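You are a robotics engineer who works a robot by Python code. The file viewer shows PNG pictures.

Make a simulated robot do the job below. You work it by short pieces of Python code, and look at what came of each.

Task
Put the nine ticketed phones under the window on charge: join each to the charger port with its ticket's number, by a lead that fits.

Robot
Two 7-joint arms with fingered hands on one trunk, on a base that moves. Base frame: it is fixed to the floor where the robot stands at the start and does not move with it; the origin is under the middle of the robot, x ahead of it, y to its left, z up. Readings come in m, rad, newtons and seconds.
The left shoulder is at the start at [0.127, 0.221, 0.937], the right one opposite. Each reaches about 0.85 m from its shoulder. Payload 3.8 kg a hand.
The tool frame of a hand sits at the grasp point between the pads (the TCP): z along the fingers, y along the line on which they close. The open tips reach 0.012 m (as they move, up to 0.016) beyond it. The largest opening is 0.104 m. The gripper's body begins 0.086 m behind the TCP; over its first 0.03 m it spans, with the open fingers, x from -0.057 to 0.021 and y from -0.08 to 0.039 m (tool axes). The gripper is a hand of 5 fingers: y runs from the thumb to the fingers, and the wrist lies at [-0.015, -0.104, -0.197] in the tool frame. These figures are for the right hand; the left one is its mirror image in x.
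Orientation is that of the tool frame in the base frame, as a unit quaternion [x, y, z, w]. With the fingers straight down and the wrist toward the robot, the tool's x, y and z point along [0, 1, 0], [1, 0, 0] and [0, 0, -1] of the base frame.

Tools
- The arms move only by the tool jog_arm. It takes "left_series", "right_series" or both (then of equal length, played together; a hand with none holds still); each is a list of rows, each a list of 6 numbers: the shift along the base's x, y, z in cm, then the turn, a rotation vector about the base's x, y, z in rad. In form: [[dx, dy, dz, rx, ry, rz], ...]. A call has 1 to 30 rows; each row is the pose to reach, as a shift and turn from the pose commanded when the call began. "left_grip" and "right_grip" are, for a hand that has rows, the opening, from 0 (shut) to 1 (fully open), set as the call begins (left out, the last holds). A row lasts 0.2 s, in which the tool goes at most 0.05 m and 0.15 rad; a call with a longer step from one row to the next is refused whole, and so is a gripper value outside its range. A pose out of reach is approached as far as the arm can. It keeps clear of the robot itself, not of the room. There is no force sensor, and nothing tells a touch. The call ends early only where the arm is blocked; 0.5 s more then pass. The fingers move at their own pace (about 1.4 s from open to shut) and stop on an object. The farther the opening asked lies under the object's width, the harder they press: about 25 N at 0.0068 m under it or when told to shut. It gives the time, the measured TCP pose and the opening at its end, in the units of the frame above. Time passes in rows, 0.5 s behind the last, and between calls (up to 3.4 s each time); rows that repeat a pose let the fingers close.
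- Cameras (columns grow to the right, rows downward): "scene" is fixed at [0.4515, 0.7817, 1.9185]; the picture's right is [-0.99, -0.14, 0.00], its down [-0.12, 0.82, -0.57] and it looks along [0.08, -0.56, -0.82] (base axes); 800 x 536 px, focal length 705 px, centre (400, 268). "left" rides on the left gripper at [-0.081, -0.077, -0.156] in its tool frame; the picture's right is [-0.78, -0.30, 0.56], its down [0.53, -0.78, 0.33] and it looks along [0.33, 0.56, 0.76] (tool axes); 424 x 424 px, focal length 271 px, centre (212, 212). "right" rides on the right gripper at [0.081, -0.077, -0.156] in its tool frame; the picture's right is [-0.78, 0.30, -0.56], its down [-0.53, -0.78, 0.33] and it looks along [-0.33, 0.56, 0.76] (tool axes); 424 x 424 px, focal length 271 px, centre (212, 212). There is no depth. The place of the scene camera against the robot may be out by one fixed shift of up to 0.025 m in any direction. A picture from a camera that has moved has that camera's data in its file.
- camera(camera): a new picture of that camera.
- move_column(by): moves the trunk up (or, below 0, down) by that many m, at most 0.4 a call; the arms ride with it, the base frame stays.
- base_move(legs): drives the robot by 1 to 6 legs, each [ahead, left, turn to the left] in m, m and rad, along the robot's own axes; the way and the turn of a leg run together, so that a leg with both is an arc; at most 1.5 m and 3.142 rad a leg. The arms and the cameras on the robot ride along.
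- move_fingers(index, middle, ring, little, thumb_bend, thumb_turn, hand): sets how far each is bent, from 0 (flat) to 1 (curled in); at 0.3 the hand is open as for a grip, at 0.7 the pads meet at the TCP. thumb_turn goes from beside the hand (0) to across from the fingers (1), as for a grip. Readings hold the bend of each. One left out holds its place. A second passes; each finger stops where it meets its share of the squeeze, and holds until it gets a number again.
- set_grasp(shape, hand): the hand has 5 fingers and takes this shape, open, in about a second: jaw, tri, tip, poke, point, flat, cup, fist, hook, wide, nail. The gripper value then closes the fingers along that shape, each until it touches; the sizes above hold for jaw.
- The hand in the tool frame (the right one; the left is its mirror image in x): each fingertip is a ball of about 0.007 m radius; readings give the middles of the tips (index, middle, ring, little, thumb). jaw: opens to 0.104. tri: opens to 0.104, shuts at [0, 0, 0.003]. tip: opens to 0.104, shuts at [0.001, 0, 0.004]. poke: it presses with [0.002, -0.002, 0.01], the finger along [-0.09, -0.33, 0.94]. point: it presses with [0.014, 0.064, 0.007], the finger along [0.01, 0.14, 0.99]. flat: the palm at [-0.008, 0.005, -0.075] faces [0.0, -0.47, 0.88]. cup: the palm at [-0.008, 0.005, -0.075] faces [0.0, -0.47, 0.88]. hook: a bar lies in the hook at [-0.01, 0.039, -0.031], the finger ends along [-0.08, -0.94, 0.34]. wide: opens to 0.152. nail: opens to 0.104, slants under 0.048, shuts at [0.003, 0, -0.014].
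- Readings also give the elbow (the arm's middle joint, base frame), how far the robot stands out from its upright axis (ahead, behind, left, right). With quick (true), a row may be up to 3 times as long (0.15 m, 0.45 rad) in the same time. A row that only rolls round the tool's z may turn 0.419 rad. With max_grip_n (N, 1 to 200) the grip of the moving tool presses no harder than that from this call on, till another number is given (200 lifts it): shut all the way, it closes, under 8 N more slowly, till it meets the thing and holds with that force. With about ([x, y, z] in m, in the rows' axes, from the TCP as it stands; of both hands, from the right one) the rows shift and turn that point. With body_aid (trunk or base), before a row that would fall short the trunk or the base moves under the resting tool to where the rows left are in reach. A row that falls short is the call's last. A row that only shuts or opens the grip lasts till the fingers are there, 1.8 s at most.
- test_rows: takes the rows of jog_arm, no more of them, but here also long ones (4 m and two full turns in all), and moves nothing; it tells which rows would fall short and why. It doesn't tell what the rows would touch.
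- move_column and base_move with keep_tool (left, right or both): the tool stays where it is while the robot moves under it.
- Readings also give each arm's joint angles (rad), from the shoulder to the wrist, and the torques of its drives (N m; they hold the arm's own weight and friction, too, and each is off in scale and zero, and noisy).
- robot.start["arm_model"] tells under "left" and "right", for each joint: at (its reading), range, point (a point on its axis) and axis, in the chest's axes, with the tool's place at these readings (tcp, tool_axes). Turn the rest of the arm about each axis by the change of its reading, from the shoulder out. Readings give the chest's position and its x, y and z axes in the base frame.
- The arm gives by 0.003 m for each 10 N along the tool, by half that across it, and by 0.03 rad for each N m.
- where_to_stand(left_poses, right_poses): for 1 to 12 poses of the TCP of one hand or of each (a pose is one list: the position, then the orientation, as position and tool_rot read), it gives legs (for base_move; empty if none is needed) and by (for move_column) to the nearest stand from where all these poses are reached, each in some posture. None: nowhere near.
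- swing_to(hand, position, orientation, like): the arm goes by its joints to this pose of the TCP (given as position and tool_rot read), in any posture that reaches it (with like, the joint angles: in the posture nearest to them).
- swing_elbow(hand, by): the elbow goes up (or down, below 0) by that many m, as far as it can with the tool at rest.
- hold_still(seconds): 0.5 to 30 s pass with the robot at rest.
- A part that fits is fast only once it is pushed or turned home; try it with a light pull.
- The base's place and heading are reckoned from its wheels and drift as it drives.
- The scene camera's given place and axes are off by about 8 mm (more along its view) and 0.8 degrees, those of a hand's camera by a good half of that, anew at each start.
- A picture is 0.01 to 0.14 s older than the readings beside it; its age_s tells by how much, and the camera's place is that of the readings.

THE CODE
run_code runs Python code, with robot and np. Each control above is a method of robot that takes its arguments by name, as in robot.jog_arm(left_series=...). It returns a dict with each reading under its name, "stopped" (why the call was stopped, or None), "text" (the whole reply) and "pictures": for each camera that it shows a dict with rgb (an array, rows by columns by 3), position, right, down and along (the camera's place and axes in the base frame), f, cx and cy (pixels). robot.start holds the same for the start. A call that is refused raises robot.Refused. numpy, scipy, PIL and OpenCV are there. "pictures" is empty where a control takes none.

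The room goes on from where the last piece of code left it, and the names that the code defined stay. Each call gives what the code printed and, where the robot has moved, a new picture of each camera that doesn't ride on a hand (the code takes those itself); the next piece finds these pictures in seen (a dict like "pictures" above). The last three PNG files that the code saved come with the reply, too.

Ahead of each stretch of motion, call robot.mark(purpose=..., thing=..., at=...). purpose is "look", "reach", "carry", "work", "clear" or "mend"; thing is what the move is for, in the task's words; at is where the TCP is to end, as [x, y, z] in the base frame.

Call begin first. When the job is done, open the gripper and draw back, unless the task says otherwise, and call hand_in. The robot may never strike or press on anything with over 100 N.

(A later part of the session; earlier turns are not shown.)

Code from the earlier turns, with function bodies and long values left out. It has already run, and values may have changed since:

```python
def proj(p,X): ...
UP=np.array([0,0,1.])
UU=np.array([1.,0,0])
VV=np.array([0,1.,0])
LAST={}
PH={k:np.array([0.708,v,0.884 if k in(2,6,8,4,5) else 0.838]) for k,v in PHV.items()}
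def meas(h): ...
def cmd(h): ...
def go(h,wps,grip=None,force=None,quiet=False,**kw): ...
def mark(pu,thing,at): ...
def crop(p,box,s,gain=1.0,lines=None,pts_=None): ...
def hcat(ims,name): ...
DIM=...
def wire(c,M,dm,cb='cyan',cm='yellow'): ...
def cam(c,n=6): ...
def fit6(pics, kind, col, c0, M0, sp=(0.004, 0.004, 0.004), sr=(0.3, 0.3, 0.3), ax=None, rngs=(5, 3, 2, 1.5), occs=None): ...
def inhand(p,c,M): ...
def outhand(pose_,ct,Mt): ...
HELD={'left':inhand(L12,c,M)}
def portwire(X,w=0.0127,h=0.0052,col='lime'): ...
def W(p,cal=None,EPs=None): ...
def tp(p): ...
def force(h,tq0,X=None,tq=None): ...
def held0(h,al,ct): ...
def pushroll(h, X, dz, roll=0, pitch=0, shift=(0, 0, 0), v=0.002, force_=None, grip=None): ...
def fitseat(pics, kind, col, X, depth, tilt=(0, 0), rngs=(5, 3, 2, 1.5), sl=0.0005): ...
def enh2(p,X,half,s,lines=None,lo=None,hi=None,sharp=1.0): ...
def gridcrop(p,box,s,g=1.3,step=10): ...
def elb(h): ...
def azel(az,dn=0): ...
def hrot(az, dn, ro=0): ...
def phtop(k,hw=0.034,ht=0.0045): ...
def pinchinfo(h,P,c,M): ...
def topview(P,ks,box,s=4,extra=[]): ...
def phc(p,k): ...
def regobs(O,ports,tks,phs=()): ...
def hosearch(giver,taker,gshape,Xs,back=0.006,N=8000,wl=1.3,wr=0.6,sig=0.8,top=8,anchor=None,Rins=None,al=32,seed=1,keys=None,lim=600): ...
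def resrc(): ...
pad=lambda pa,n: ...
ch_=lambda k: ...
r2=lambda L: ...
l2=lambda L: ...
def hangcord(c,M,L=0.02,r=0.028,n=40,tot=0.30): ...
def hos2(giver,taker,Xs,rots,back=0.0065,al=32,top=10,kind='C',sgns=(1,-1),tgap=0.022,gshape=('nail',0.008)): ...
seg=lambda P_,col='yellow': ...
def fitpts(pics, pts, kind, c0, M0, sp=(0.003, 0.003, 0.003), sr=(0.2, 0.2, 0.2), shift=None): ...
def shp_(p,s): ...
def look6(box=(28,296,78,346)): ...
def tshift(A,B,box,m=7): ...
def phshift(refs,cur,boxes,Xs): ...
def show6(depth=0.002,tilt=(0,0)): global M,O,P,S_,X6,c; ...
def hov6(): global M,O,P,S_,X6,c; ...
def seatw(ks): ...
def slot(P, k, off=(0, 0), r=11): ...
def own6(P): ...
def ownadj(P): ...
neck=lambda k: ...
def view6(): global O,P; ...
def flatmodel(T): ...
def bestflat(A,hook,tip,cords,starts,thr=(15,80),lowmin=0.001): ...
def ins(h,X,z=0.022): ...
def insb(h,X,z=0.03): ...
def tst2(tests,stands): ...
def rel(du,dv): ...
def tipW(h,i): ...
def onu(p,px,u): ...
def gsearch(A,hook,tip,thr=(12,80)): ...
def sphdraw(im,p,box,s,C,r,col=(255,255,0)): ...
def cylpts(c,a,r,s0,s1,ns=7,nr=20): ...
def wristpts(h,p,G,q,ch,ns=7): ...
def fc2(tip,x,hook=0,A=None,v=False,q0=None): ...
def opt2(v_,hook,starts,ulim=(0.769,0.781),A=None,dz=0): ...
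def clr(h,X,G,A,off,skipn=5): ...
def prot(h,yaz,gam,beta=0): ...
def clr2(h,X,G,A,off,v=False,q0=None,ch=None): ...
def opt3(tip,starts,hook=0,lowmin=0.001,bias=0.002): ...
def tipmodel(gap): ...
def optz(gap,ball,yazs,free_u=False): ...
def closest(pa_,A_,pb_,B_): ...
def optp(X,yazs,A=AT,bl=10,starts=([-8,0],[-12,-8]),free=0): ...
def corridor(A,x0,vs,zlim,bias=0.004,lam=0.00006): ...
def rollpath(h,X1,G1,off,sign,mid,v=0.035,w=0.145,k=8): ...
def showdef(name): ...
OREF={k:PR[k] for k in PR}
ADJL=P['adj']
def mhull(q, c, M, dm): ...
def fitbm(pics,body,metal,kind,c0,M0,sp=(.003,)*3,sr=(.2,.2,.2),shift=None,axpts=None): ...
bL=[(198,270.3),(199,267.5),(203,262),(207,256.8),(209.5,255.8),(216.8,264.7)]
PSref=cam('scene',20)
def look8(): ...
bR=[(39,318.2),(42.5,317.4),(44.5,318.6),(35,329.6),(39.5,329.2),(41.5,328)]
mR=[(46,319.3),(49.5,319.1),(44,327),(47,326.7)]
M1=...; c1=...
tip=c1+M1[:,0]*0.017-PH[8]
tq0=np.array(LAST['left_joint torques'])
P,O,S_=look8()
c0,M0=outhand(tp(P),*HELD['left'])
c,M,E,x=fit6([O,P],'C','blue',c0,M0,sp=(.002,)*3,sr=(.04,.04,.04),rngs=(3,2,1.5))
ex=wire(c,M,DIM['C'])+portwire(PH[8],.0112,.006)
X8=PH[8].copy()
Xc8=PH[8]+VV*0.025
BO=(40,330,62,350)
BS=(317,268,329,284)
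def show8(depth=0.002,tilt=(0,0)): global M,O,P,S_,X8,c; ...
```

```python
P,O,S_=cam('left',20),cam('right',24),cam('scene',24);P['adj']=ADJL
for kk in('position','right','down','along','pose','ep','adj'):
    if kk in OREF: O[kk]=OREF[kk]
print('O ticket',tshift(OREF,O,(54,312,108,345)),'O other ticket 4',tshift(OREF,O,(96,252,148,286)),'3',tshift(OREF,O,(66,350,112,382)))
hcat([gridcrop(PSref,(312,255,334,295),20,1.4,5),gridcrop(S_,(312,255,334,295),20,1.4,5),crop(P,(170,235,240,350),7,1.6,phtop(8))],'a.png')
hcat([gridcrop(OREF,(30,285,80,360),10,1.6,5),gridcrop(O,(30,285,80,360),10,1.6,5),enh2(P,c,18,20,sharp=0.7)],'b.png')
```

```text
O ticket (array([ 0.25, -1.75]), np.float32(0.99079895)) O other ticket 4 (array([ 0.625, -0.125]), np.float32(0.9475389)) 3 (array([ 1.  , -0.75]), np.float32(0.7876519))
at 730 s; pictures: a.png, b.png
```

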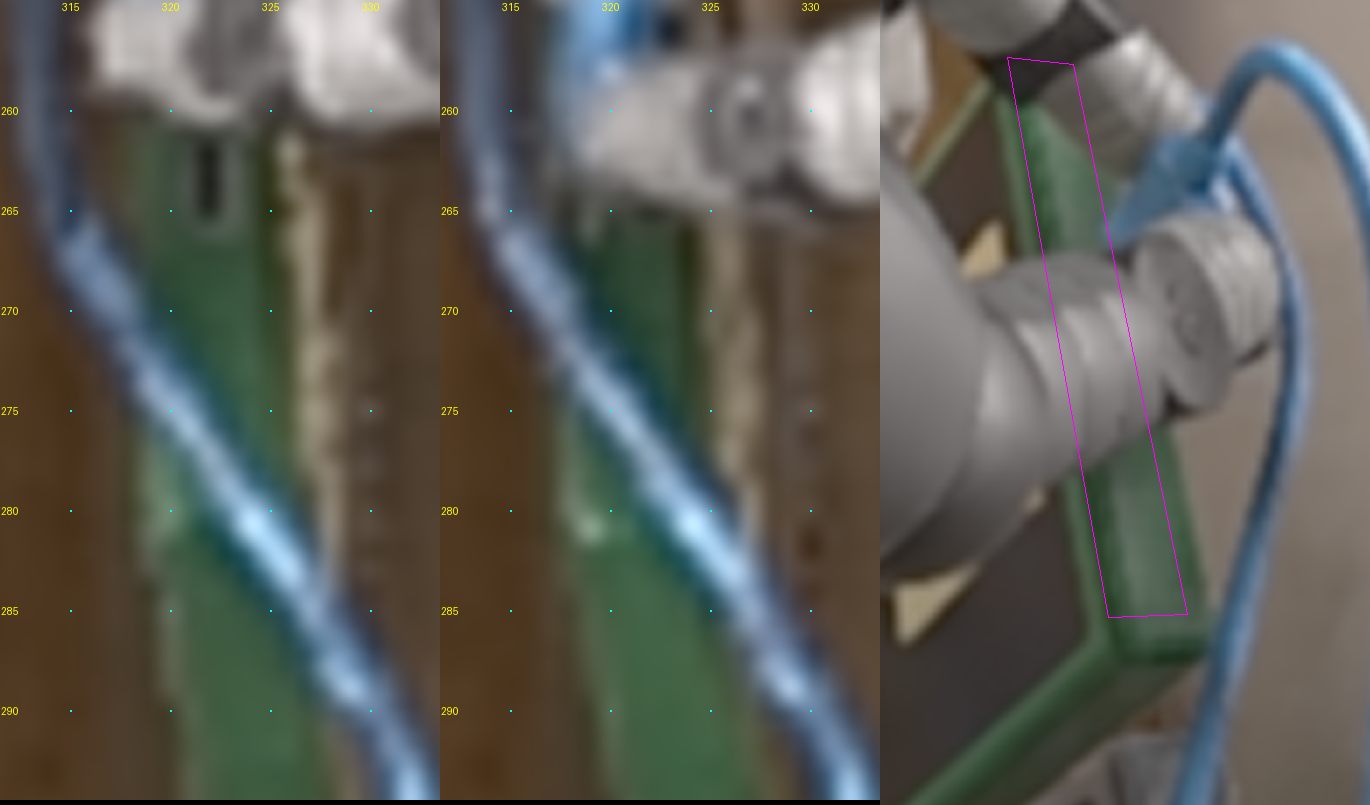

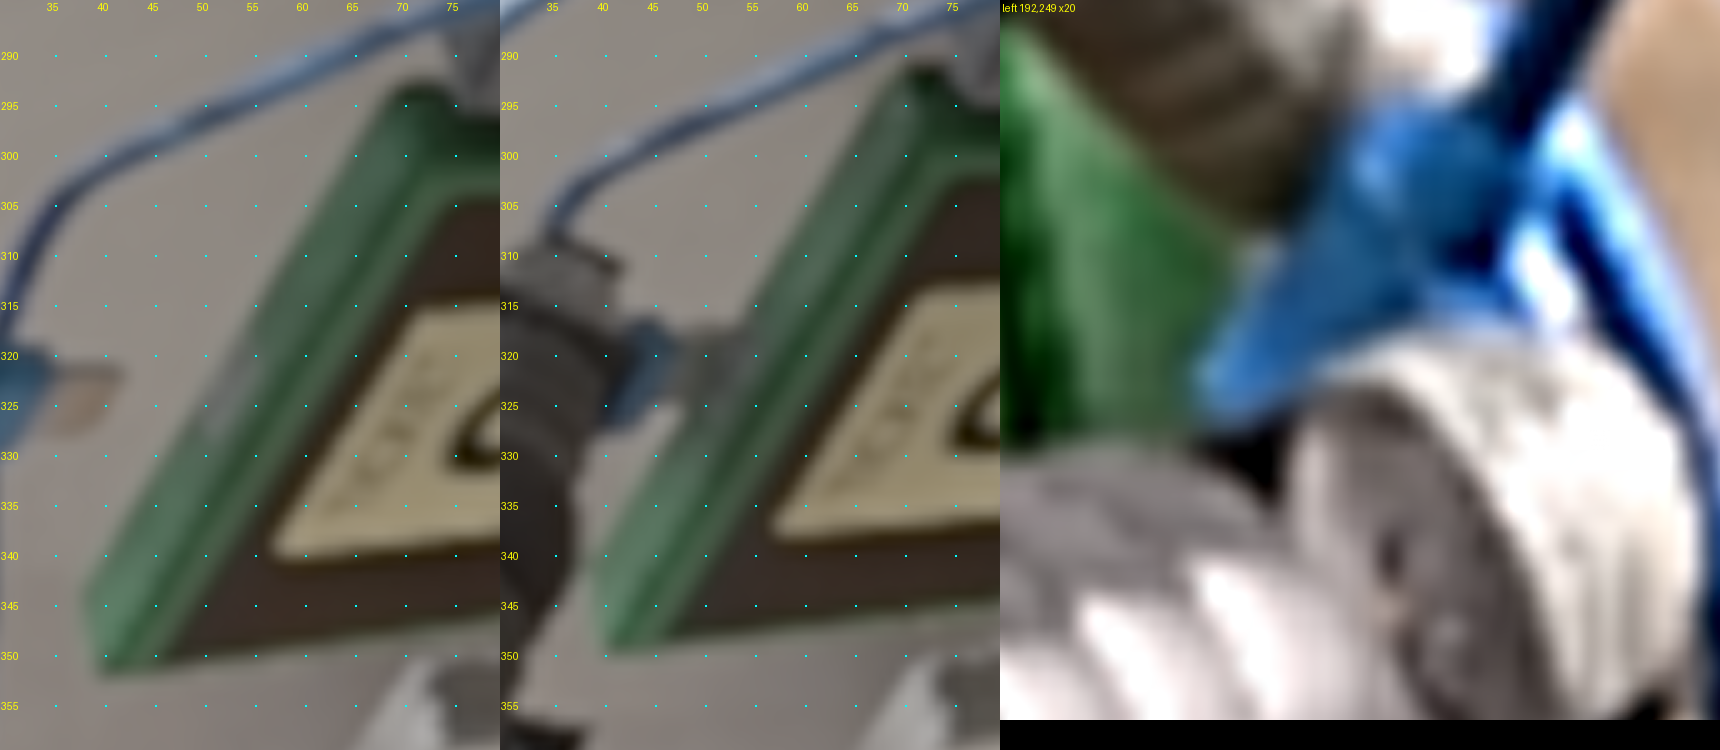

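```python
O0=dict(O)
def obs8(O):
    s=tshift(OREF,O,(96,252,148,286))[0];O['cx']=OREF['cx']+s[0];O['cy']=OREF['cy']+s[1];return s
print(obs8(O))
c0,M0=outhand(tp(P),*HELD['left']);c0=c0+UP*0.003
bR=[(43,316.6),(45.5,316.5),(47,318.5),(40,327.8),(42.5,327.3),(44.3,325.3)];mR=[(49,317.6),(52,317.4),(46,324.9),(48,324.7)]
bL=[(201.2,268),(202,265.5),(205.3,261),(208.3,255.3),(210.5,253.4),(203,270.2)]
c1,M1=fitbm([O,P,S_],[bR,bL,[]],[mR,[],[]],'C',c0,M0,sp=(.003,)*3,sr=(.05,.15,.15),shift=[0.01,0.3,0.3],axpts=[[],[(214,257.6),(217.3,253)],[(320.6,255.5)]]);print(M1[:,0],M1[:,2],'tip',np.round(1e3*(c1+M1[:,0]*0.017-PH[8]),1));pinchinfo('left',P,c1,M1)
ex=wire(c1,M1,DIM['C'])+portwire(PH[8]+UU*0.0023,.0112,.006)+[(c1-M1[:,0]*0.01,c1-M1[:,0]*0.018,'red')]
hcat([crop(O,(30,305,66,341),15,1.8,ex),crop(P,(190,244,230,284),14,1.8,ex),crop(S_,(308,240,338,270),18,1.4,ex)],'a.png')
```

```text
[ 0.625 -0.125]
rms 0.85 shifts [-0.  -0.  -0.1  0.  -0.  -0. ]
[ 0.1777  0.0278 -0.9837] [-0.9829  0.0546 -0.176 ] tip [ 4.2  1.5 -0.1]
c [ 0.7069 -0.0912  0.901 ] axis [ 0.1777  0.0278 -0.9837] in hand [ 0.0019 -0.0004  0.0068] alpha 36.2 pinch (along,width,thick) [-4.9  0.3  0.6] y [-0.022 -0.985  0.172]
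at 730 s; pictures: a.png
```

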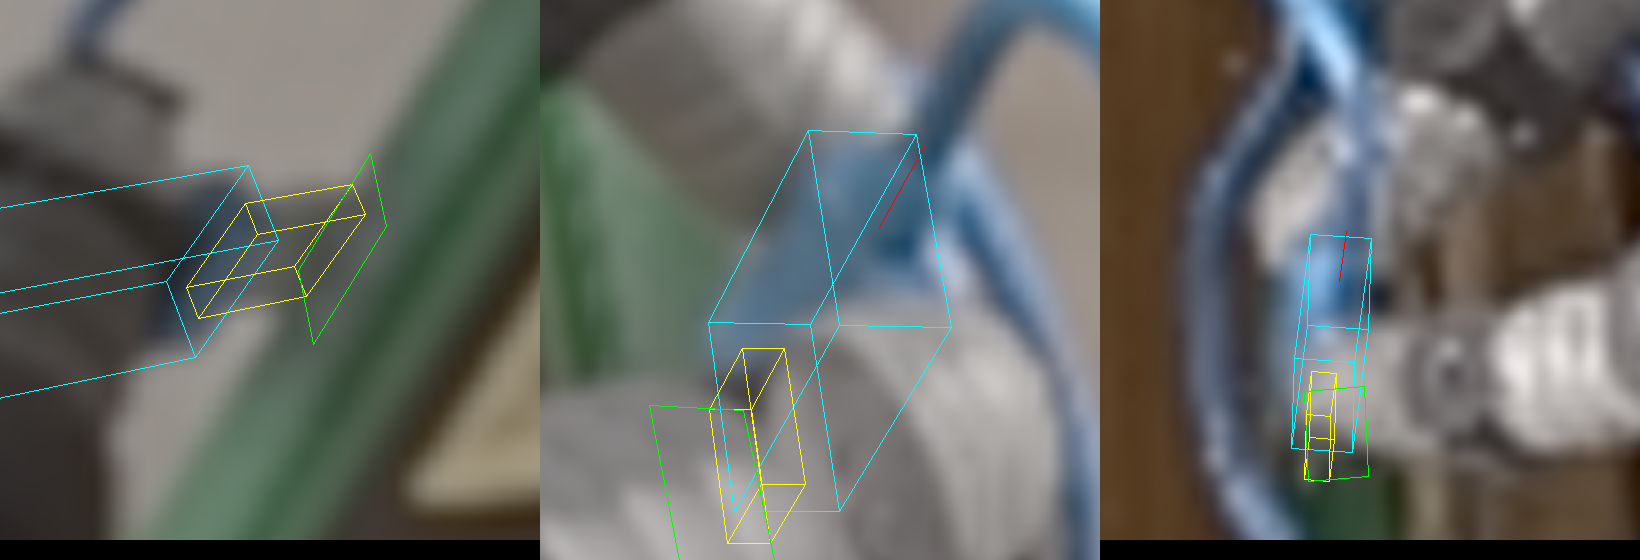

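```python
mark('mend','phone plug of phone 8: lift off the socket rim and line up again',meas('left')[0]+UP*0.005)
t,Rt=cmd('left');pm_,_=meas('left');tn=t+np.array([-0.0003,-0.0003,0.0075])
go('left',[((t+tn)/2,Rt),(tn,Rt)],v=0.003)
def hov8(sr=(.05,.15,.15)):
    global P,O,S_,c,M,X8
    P,O,S_=cam('left',20),cam('right',24),cam('scene',20);P['adj']=ADJL
    for kk in('position','right','down','along','pose','ep','adj'):
        if kk in OREF: O[kk]=OREF[kk]
    s=obs8(O);s8=tshift(OREF,O,(54,312,108,345))[0]-s;print('obs shift',s,'phone shift px',s8);X8=PH[8]+UU*(-s8[1]/0.82*1.15e-3)
    c0,M0=outhand(tp(P),*HELD['left']);c,M,E,x=fit6([O,P],'C','blue',c0,M0,sp=(.003,)*3,sr=sr,rngs=(4,3,2,1.5));pinchinfo('left',P,c,M);print('tip',np.round(1e3*(c+M[:,0]*0.017-X8),1),[len(e) for e in E])
    ex=wire(c,M,DIM['C'])+portwire(X8,.0112,.006)
    hcat([gridcrop(O,(28,305,64,341),16,1.8,5),gridcrop(P,(190,244,230,284),15,1.8,5),gridcrop(S_,(308,240,338,270),19,1.4,5)],'a.png')
    hcat([crop(O,(28,305,64,341),15,1.8,ex),crop(P,(170,235,240,350),6,1.8,ex+[(a+X8-PH[8],b+X8-PH[8],k) for a,b,k in phtop(8)]),crop(S_,(308,240,338,270),18,1.4,ex)],'b.png')
HELD['left']=held0('left',33,(0.004,-0.0005,0.007));hov8()
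```

```text
left at [ 0.7034 -0.0906  0.9105] off mm [1.6 0.6 0.6] mrad [-1. -4. -3.] gap 0.0068 idx [-0.0007  0.01    0.0039] thb [-0.0008 -0.0102  0.0037] q [ 2.27  0.12 -1.87  1.11 -2.41  1.71 -0.14] tq [17.85  0.69  6.56 -3.17 -1.27  0.21 -0.09]
obs shift [1.    0.125] phone shift px [0. 0.]
c [ 0.7101 -0.0905  0.902 ] axis [-0.124   0.0404 -0.9915] in hand [0.005  0.0005 0.0096] alpha 19.4 pinch (along,width,thick) [-7.3  0.3  3.5] y [ 0.029 -0.999 -0.016]
tip [2.3 2.5 0.7] [14, 32]
at 731 s; pictures: scene, a.png, b.png
```

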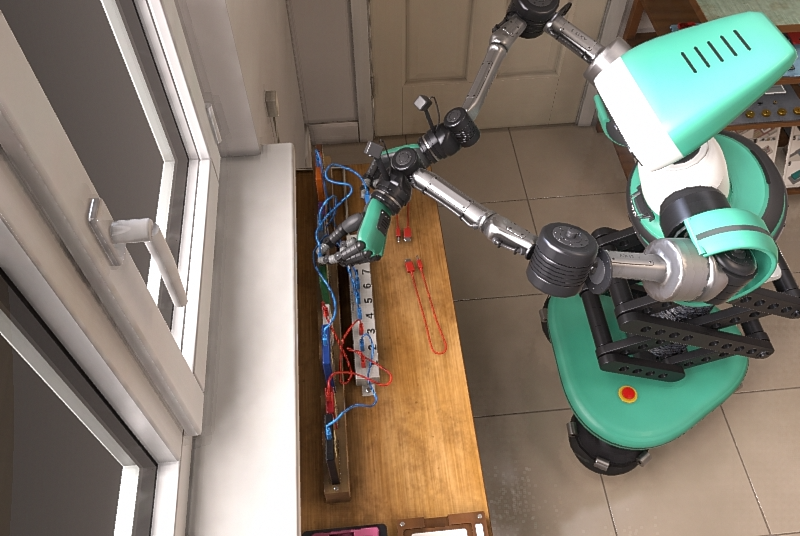

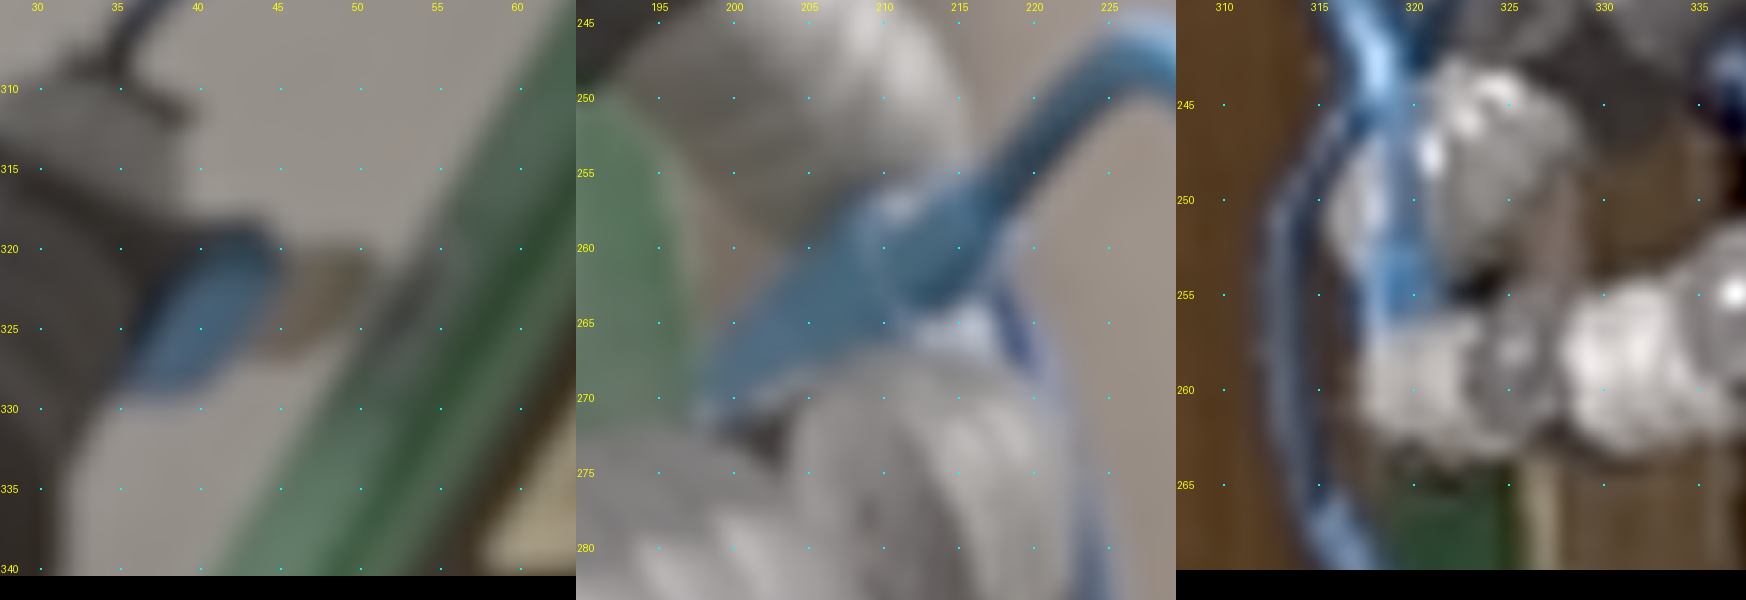

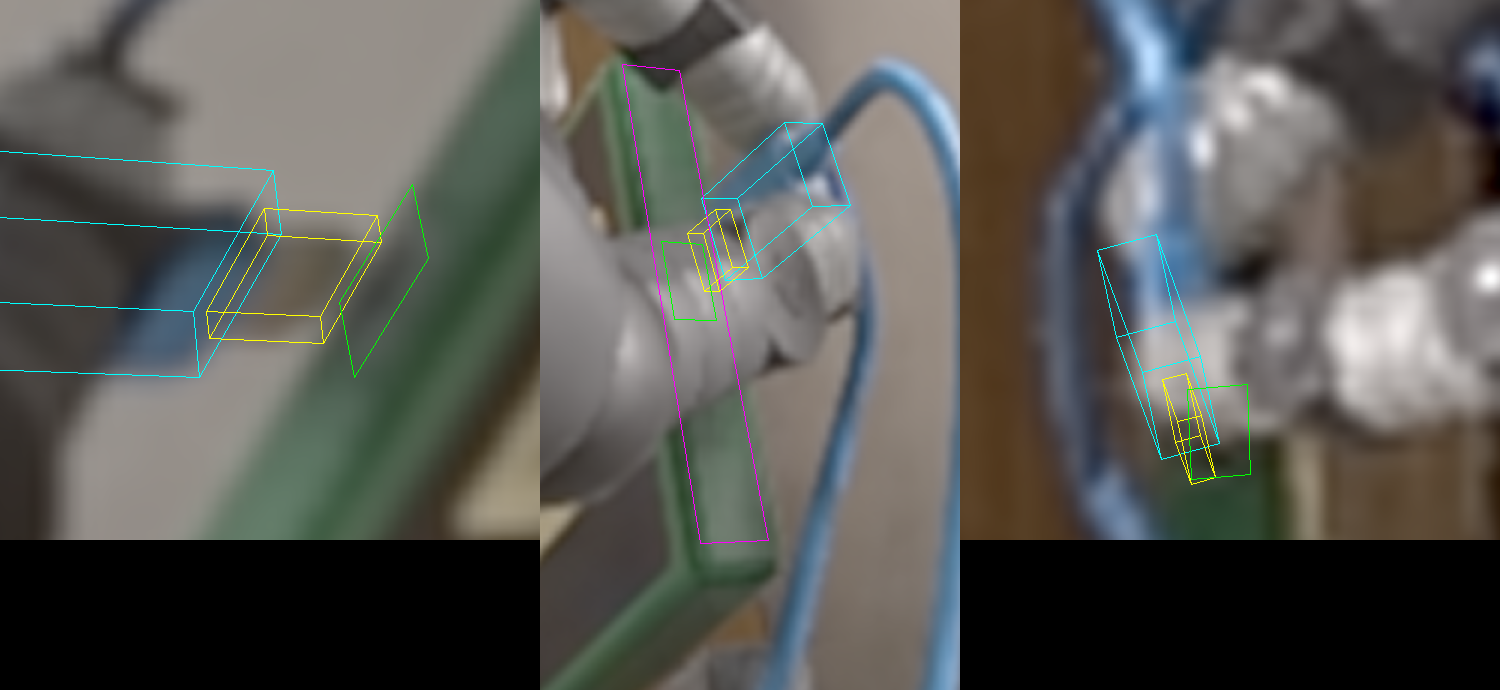

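```python
print([np.round(proj(W(S_),PH[8]+UP*z),1) for z in(0,0.03,0.05)],[np.round(proj(W(S_),PH[8]+e*0.001)-proj(W(S_),PH[8]),2) for e in np.eye(3)],[np.round(proj(W(P),PH[8]+UP*.01+e*0.001)-proj(W(P),PH[8]+UP*.01),2) for e in np.eye(3)])
hcat([enh2(O,PH[8]+UP*0.006,12,26,sharp=0.7),enh2(P,c,14,22,sharp=0.7),enh2(S_,c,10,30,sharp=0.7)],'b.png')
bR=[(40,318.3),(43,317.7),(44.8,319.3),(35.5,329.7),(39,329.4),(41,328.2),(45,321)];mR=[(46.5,319.9),(50,319.8),(51.2,321),(50,323.6),(48,326.2),(44,327.2),(46,327.2)]
bL=[(197.3,270),(198.3,267.3),(202.5,262),(206.8,257),(209.5,255.8),(216.8,265.2)]
c0,M0=outhand(tp(P),*held0('left',26,(0.005,-0.0005,0.007)))
c1,M1=fitbm([O,P,S_],[bR,bL,[]],[mR,[],[]],'C',c0,M0,sp=(.002,)*3,sr=(.15,.15,.15),shift=[0.01,0.3,0.2],axpts=[[],[(213,261),(217,257)],[(319.4,254.5),(319.3,251)]]);print(M1[:,0],M1[:,2],'tip',np.round(1e3*(c1+M1[:,0]*0.017-PH[8]),1));pinchinfo('left',P,c1,M1)
ex=wire(c1,M1,DIM['C'])+portwire(PH[8],.0112,.006)+[(c1-M1[:,0]*0.01,c1-M1[:,0]*0.018,'red')]
hcat([crop(O,(30,305,66,341),15,1.8,ex),crop(P,(190,244,230,284),14,1.8,ex),crop(S_,(308,240,338,270),18,1.4,ex)],'a.png')
```

```text
[array([321.9, 263.5]), array([320.3, 253.7]), array([319.2, 246.9])] [array([-0.55,  0.04]), array([0.02, 0.45]), array([-0.05, -0.32])] [array([1.17, 0.06]), array([-0.22, -1.16]), array([ 0.54, -0.66])]
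rms 0.87 shifts [-0.   0.   0.4  0.3 -0.   0. ]
[ 0.0044  0.0612 -0.9981] [-0.9989  0.0478 -0.0015] tip [1.5 1.5 2.4]
c [ 0.7071 -0.0917  0.9037] axis [ 0.0044  0.0612 -0.9981] in hand [ 0.0047 -0.0003  0.006 ] alpha 26.9 pinch (along,width,thick) [-5.9 -0.5 -0.5] y [ 0.034 -0.984  0.173]
at 731 s; pictures: b.png, a.png
```

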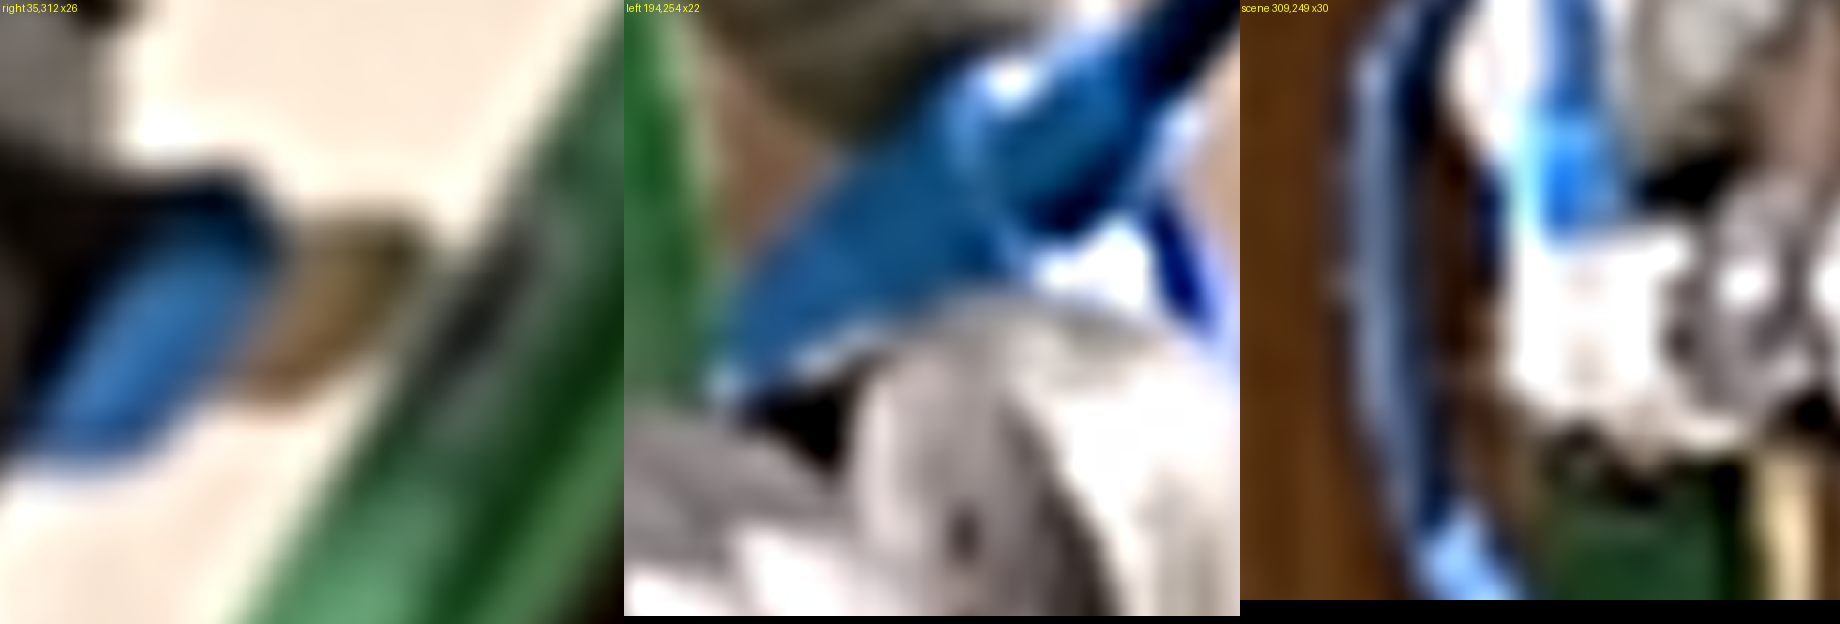

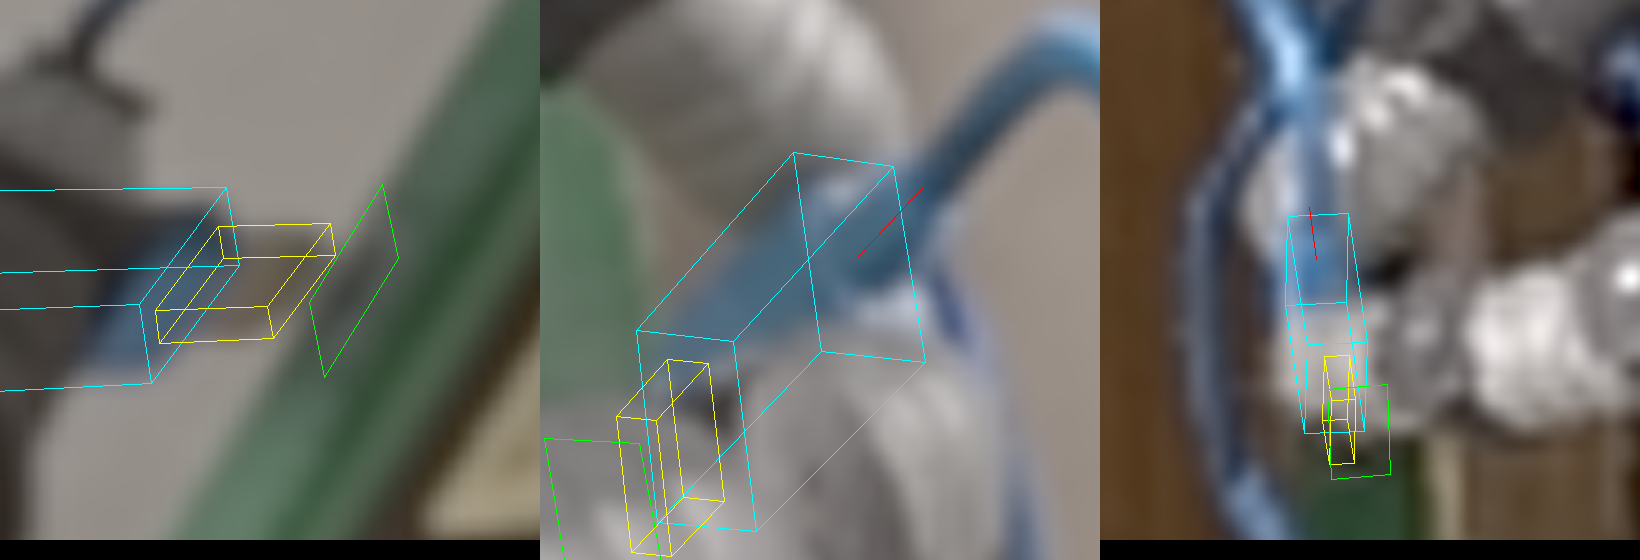

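```python
HELD['left']=inhand(P,c1,M1);tipw=c1+M1[:,0]*0.017
def kintip(h='left',X=None,l=0.017):
    P_=cam(h,1);c0,M0=outhand(tp(P_),*HELD[h]);return c0+M0[:,0]*l-X
pushroll('left',tipw,0.0012,roll=2.5,shift=(0.0003,-0.0013,0),v=0.002)
def hovm():
    global P,O,S_,c,M,X8
    P,O,S_=cam('left',20),cam('right',24),cam('scene',20);P['adj']=ADJL
    for kk in('position','right','down','along','pose','ep','adj'):
        if kk in OREF: O[kk]=OREF[kk]
    s=obs8(O);s8=tshift(OREF,O,(54,312,108,345))[0]-s;print('obs shift',s,'phone shift px',s8);X8=PH[8]+UU*(-s8[1]/0.82*1.15e-3)
    c,M=outhand(tp(P),*HELD['left']);print('kin tip',np.round(1e3*(c+M[:,0]*0.017-X8),1),M[:,0])
    ex=wire(c,M,DIM['C'])+portwire(X8,.0112,.006)
    hcat([gridcrop(O,(28,305,64,341),16,1.8,5),gridcrop(P,(190,244,230,284),15,1.8,5),gridcrop(S_,(308,240,338,270),19,1.4,5)],'a.png')
    hcat([crop(O,(28,305,64,341),15,1.8,ex),crop(P,(170,235,240,350),6,1.8,ex+[(a+X8-PH[8],b+X8-PH[8],k) for a,b,k in phtop(8)]),crop(S_,(308,240,338,270),18,1.4,ex)],'b.png')
hovm()
```

```text
left at [ 0.7027 -0.0925  0.9092] off mm [ 0.6 -1.   0.5] mrad [ 4. -2. -1.] gap 0.0068 idx [-0.0007  0.01    0.0039] thb [-0.0008 -0.0102  0.0037] q [ 2.27  0.13 -1.85  1.11 -2.4   1.71 -0.13] tq [16.64  0.33  6.09 -2.85 -1.09  0.11 -0.09]
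obs shift [0.75 0.  ] phone shift px [0. 0.]
kin tip [ 0.9 -0.2  0.9] [ 0.0006  0.0219 -0.9998]
at 732 s; pictures: scene, a.png, b.png
```

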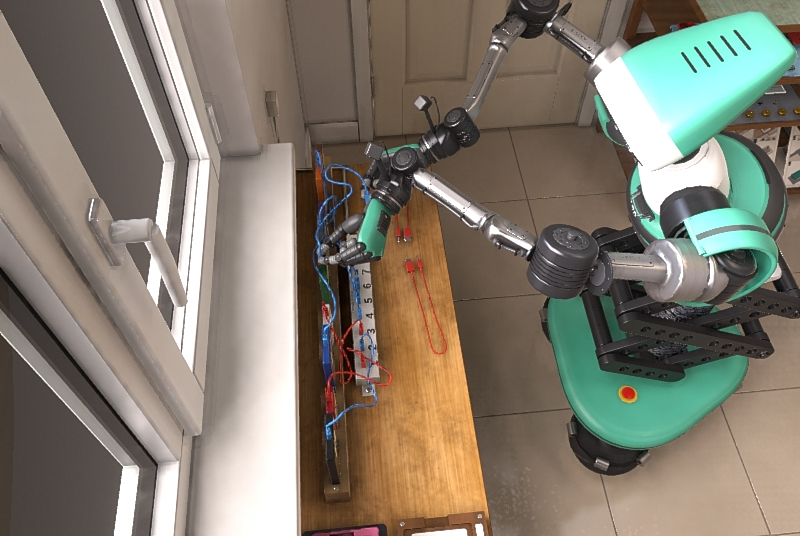

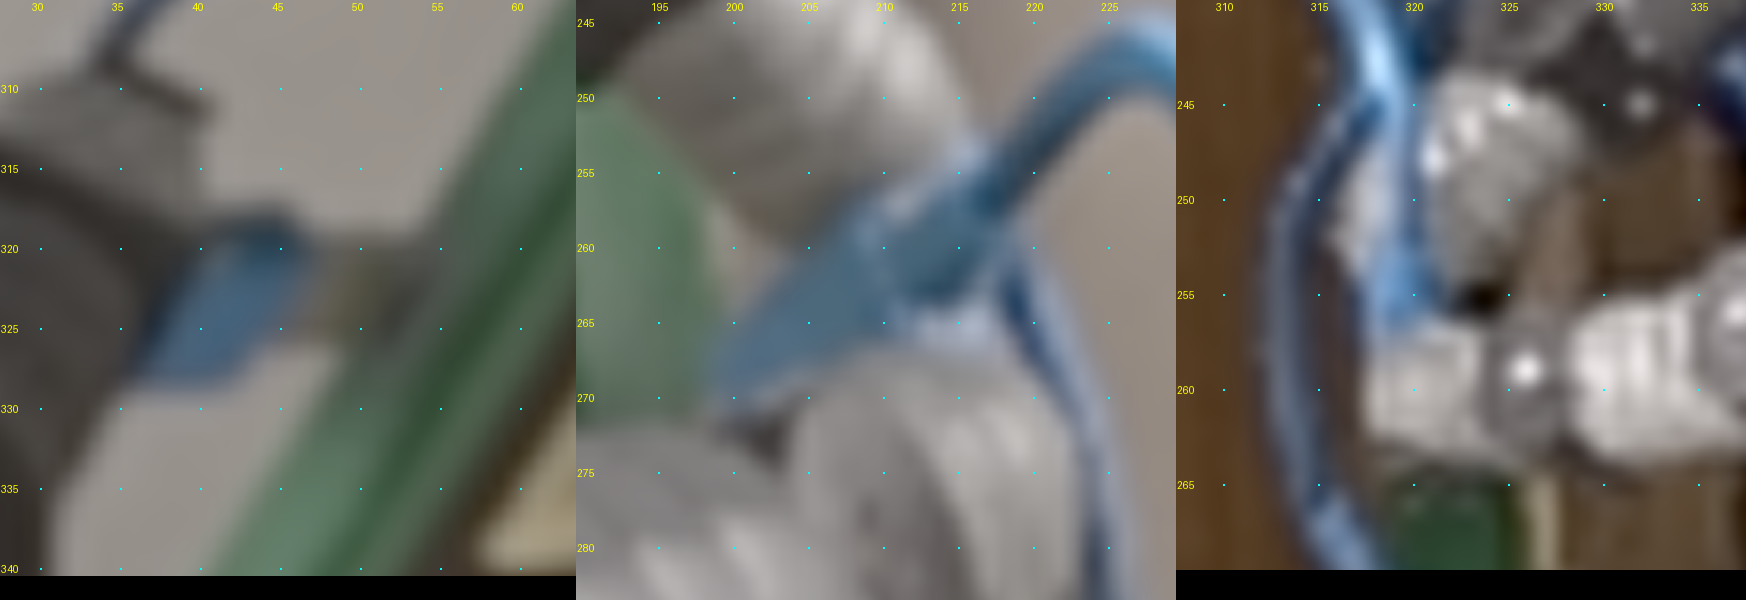

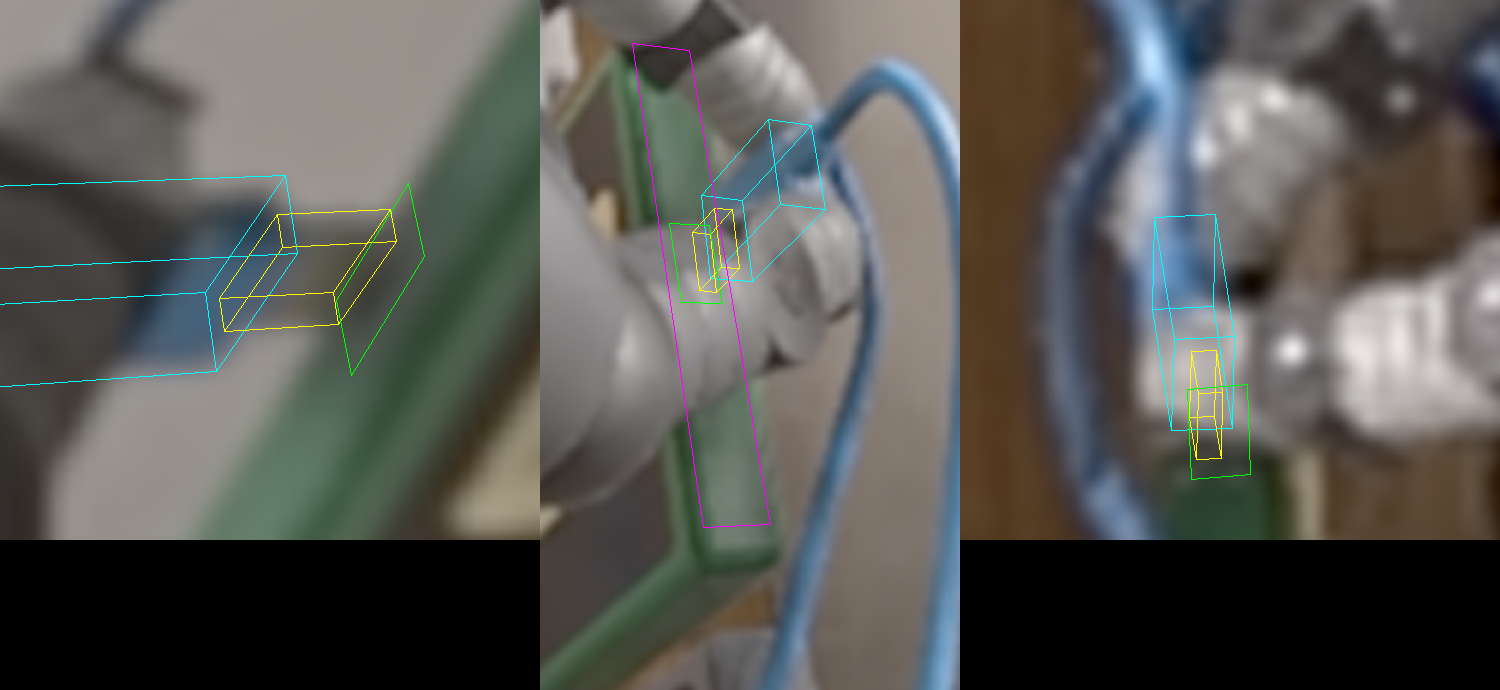

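```python
mark('work','phone plug into phone 8',cmd('left')[0]-UP*0.01)
tq0=np.array(LAST['left_joint torques'])
pushroll('left',PH[8],0.0028,shift=(-0.0004,-0.0006,0),v=0.0014);print(force('left',tq0,PH[8]))
hovm()
```

```text
left at [ 0.7011 -0.0923  0.9079] off mm [-0.6 -0.2  2. ] mrad [ 5. -4. -3.] gap 0.0068 idx [-0.0007  0.01    0.0039] thb [-0.0014 -0.0105  0.0029] q [ 2.26  0.13 -1.86  1.12 -2.4   1.71 -0.12] tq [14.29 -0.2   5.33 -2.19 -0.42 -0.13 -0.17]
(array([-0.6,  0.6,  3.5]), array([-0.02, -0.14, -0.21,  0.09, -0.04,  0.02,  0.04]))
obs shift [ 1.    -0.125] phone shift px [-0.625 -1.875]
kin tip [-3.4  0.4 -0.4] [ 0.0034  0.024  -0.9997]
at 733 s; pictures: scene, a.png, b.png
```

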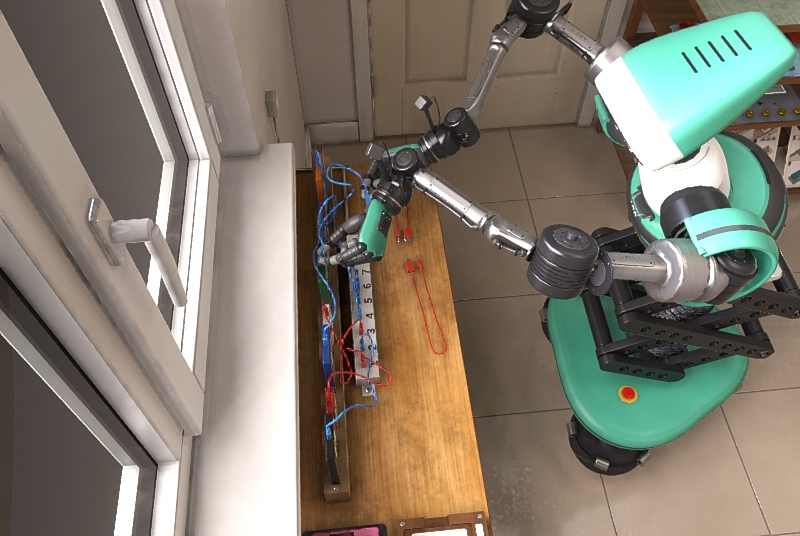

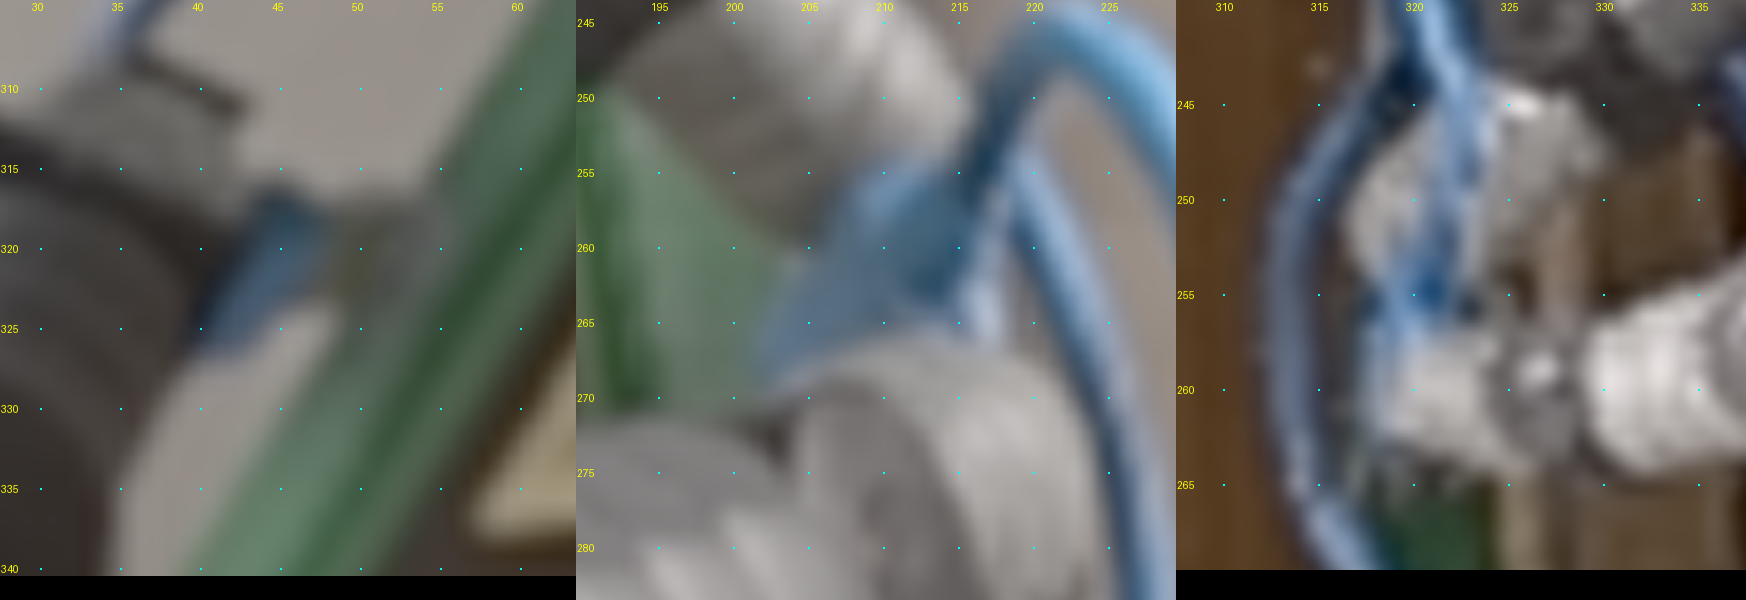

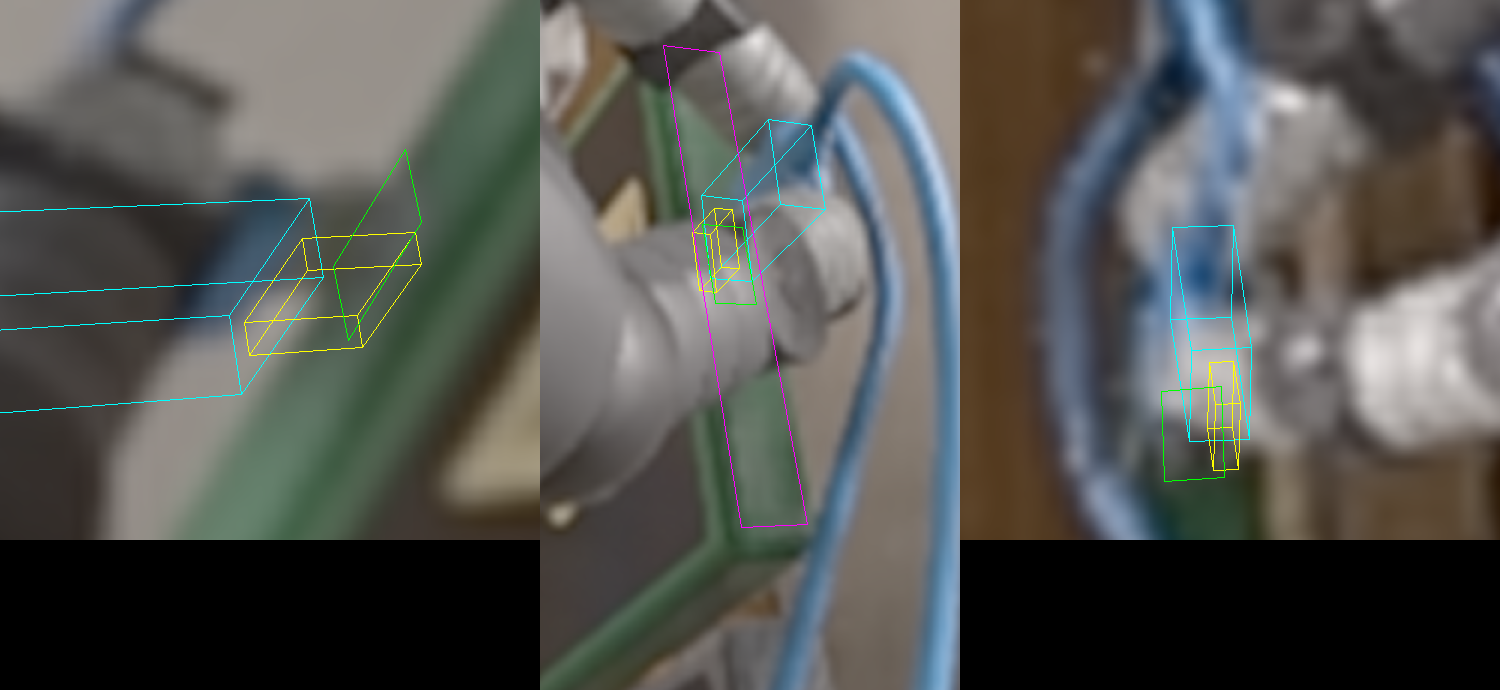

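```python
hcat([enh2(O,PH[8]+UP*0.006,12,26,sharp=0.7),enh2(P,c,14,22,sharp=0.7),enh2(S_,c,10,30,sharp=0.7)],'b.png')
bR=[(43.5,316.3),(46,316.2),(47.7,318),(40.5,327.2),(43,326.6),(44.6,324.6)];mR=[(49.5,316.9),(52.5,316.7),(46.5,323.7),(48.3,323.5)]
bL=[(201.5,267.8),(202.2,265.3),(205,261),(207.6,256.2),(210,254.2),(217.6,264.5)]
c0,M0=outhand(tp(P),*held0('left',38,(0.003,-0.0005,0.007)))
c1,M1=fitbm([O,P,S_],[bR,bL,[]],[mR,[],[]],'C',c0,M0,sp=(.003,)*3,sr=(.05,.15,.15),shift=[0.01,0.3,0.2],axpts=[[],[(213.5,258.5),(216,254)],[(320.8,255.2),(321.6,251)]]);print(M1[:,0],M1[:,2],'tip',np.round(1e3*(c1+M1[:,0]*0.017-X8),1),X8-PH[8]);pinchinfo('left',P,c1,M1)
ex=wire(c1,M1,DIM['C'])+portwire(X8,.0112,.006)+[(c1-M1[:,0]*0.01,c1-M1[:,0]*0.018,'red')]
hcat([crop(O,(30,305,66,341),15,1.8,ex),crop(P,(190,244,230,284),14,1.8,ex),crop(S_,(308,240,338,270),18,1.4,ex)],'a.png')
```

```text
rms 0.87 shifts [0.  0.  0.2 0.  0.1 0. ]
[ 0.2014  0.0189 -0.9793] [-0.9794 -0.0128 -0.2017] tip [ 2.9  1.6 -0.3] [0.0026 0.     0.    ]
c [ 0.7078 -0.0909  0.9008] axis [ 0.2014  0.0189 -0.9793] in hand [0.0036 0.0006 0.0088] alpha 38.2 pinch (along,width,thick) [-7.   1.   1.3] y [ 0.003 -0.994  0.113]
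at 733 s; pictures: b.png, a.png
```

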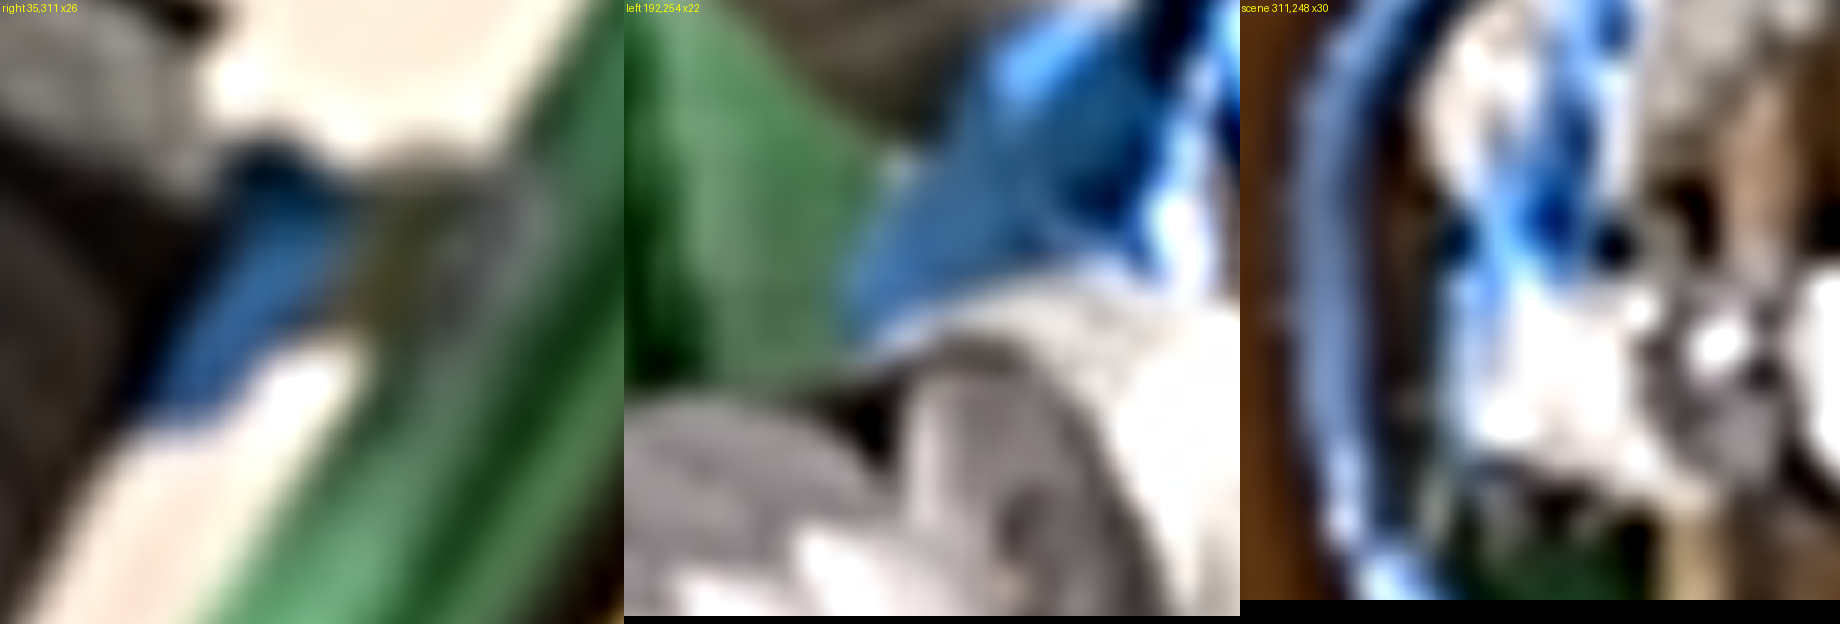

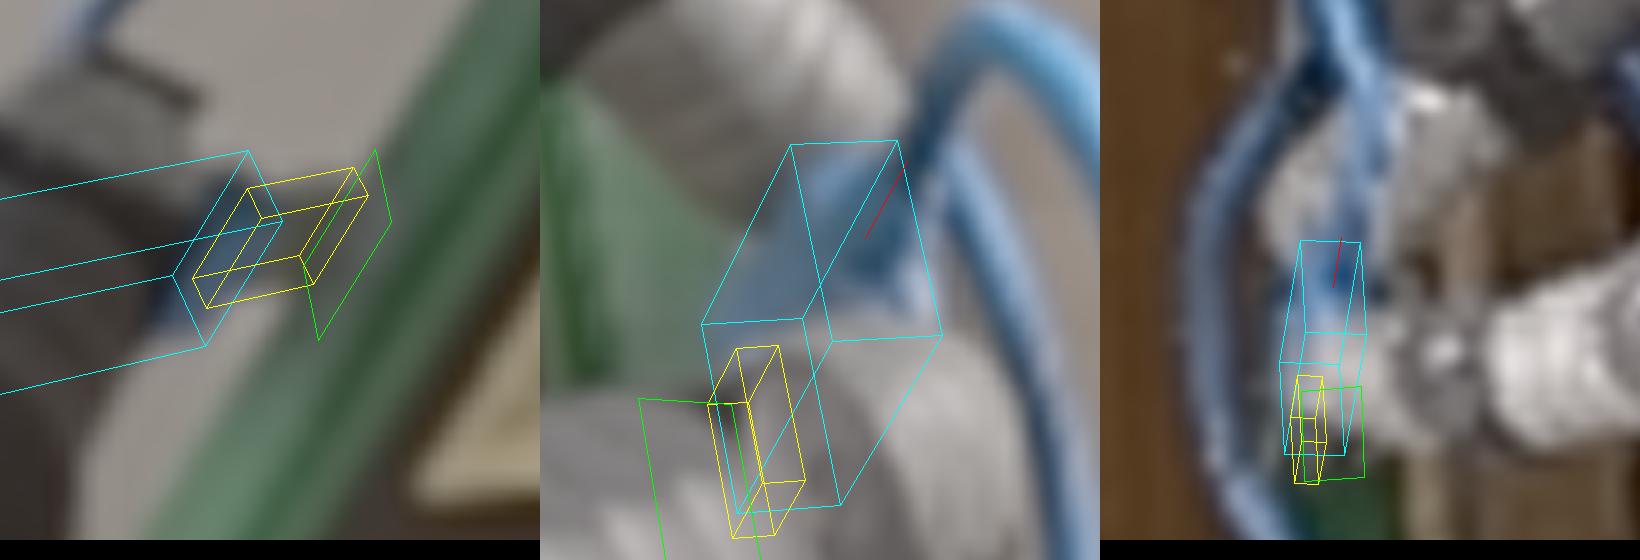

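```python
mark('mend','phone plug of phone 8: lift off the socket rim and line up again',meas('left')[0]+UP*0.002)
t,Rt=cmd('left')
go('left',[(t+np.array([-0.0008,0,0.003]),Rt),(t+np.array([-0.0016,-0.0003,0.0034]),Rt)],v=0.0017)
hovm()
```

```text
left at [ 0.7002 -0.0919  0.9092] off mm [ 0.2  0.5 -0.1] mrad [ 5.  3. -6.] gap 0.007 idx [-0.0007  0.01    0.0039] thb [-0.0004 -0.0113  0.0033] q [ 2.27  0.13 -1.85  1.12 -2.4   1.71 -0.13] tq [17.52  1.07  6.52 -2.97 -0.99  0.32 -0.05]
obs shift [0.875 0.   ] phone shift px [0. 0.]
kin tip [-1.1 -0.3  0.7] [-0.0018  0.0231 -0.9997]
at 734 s; pictures: scene, a.png, b.png
```

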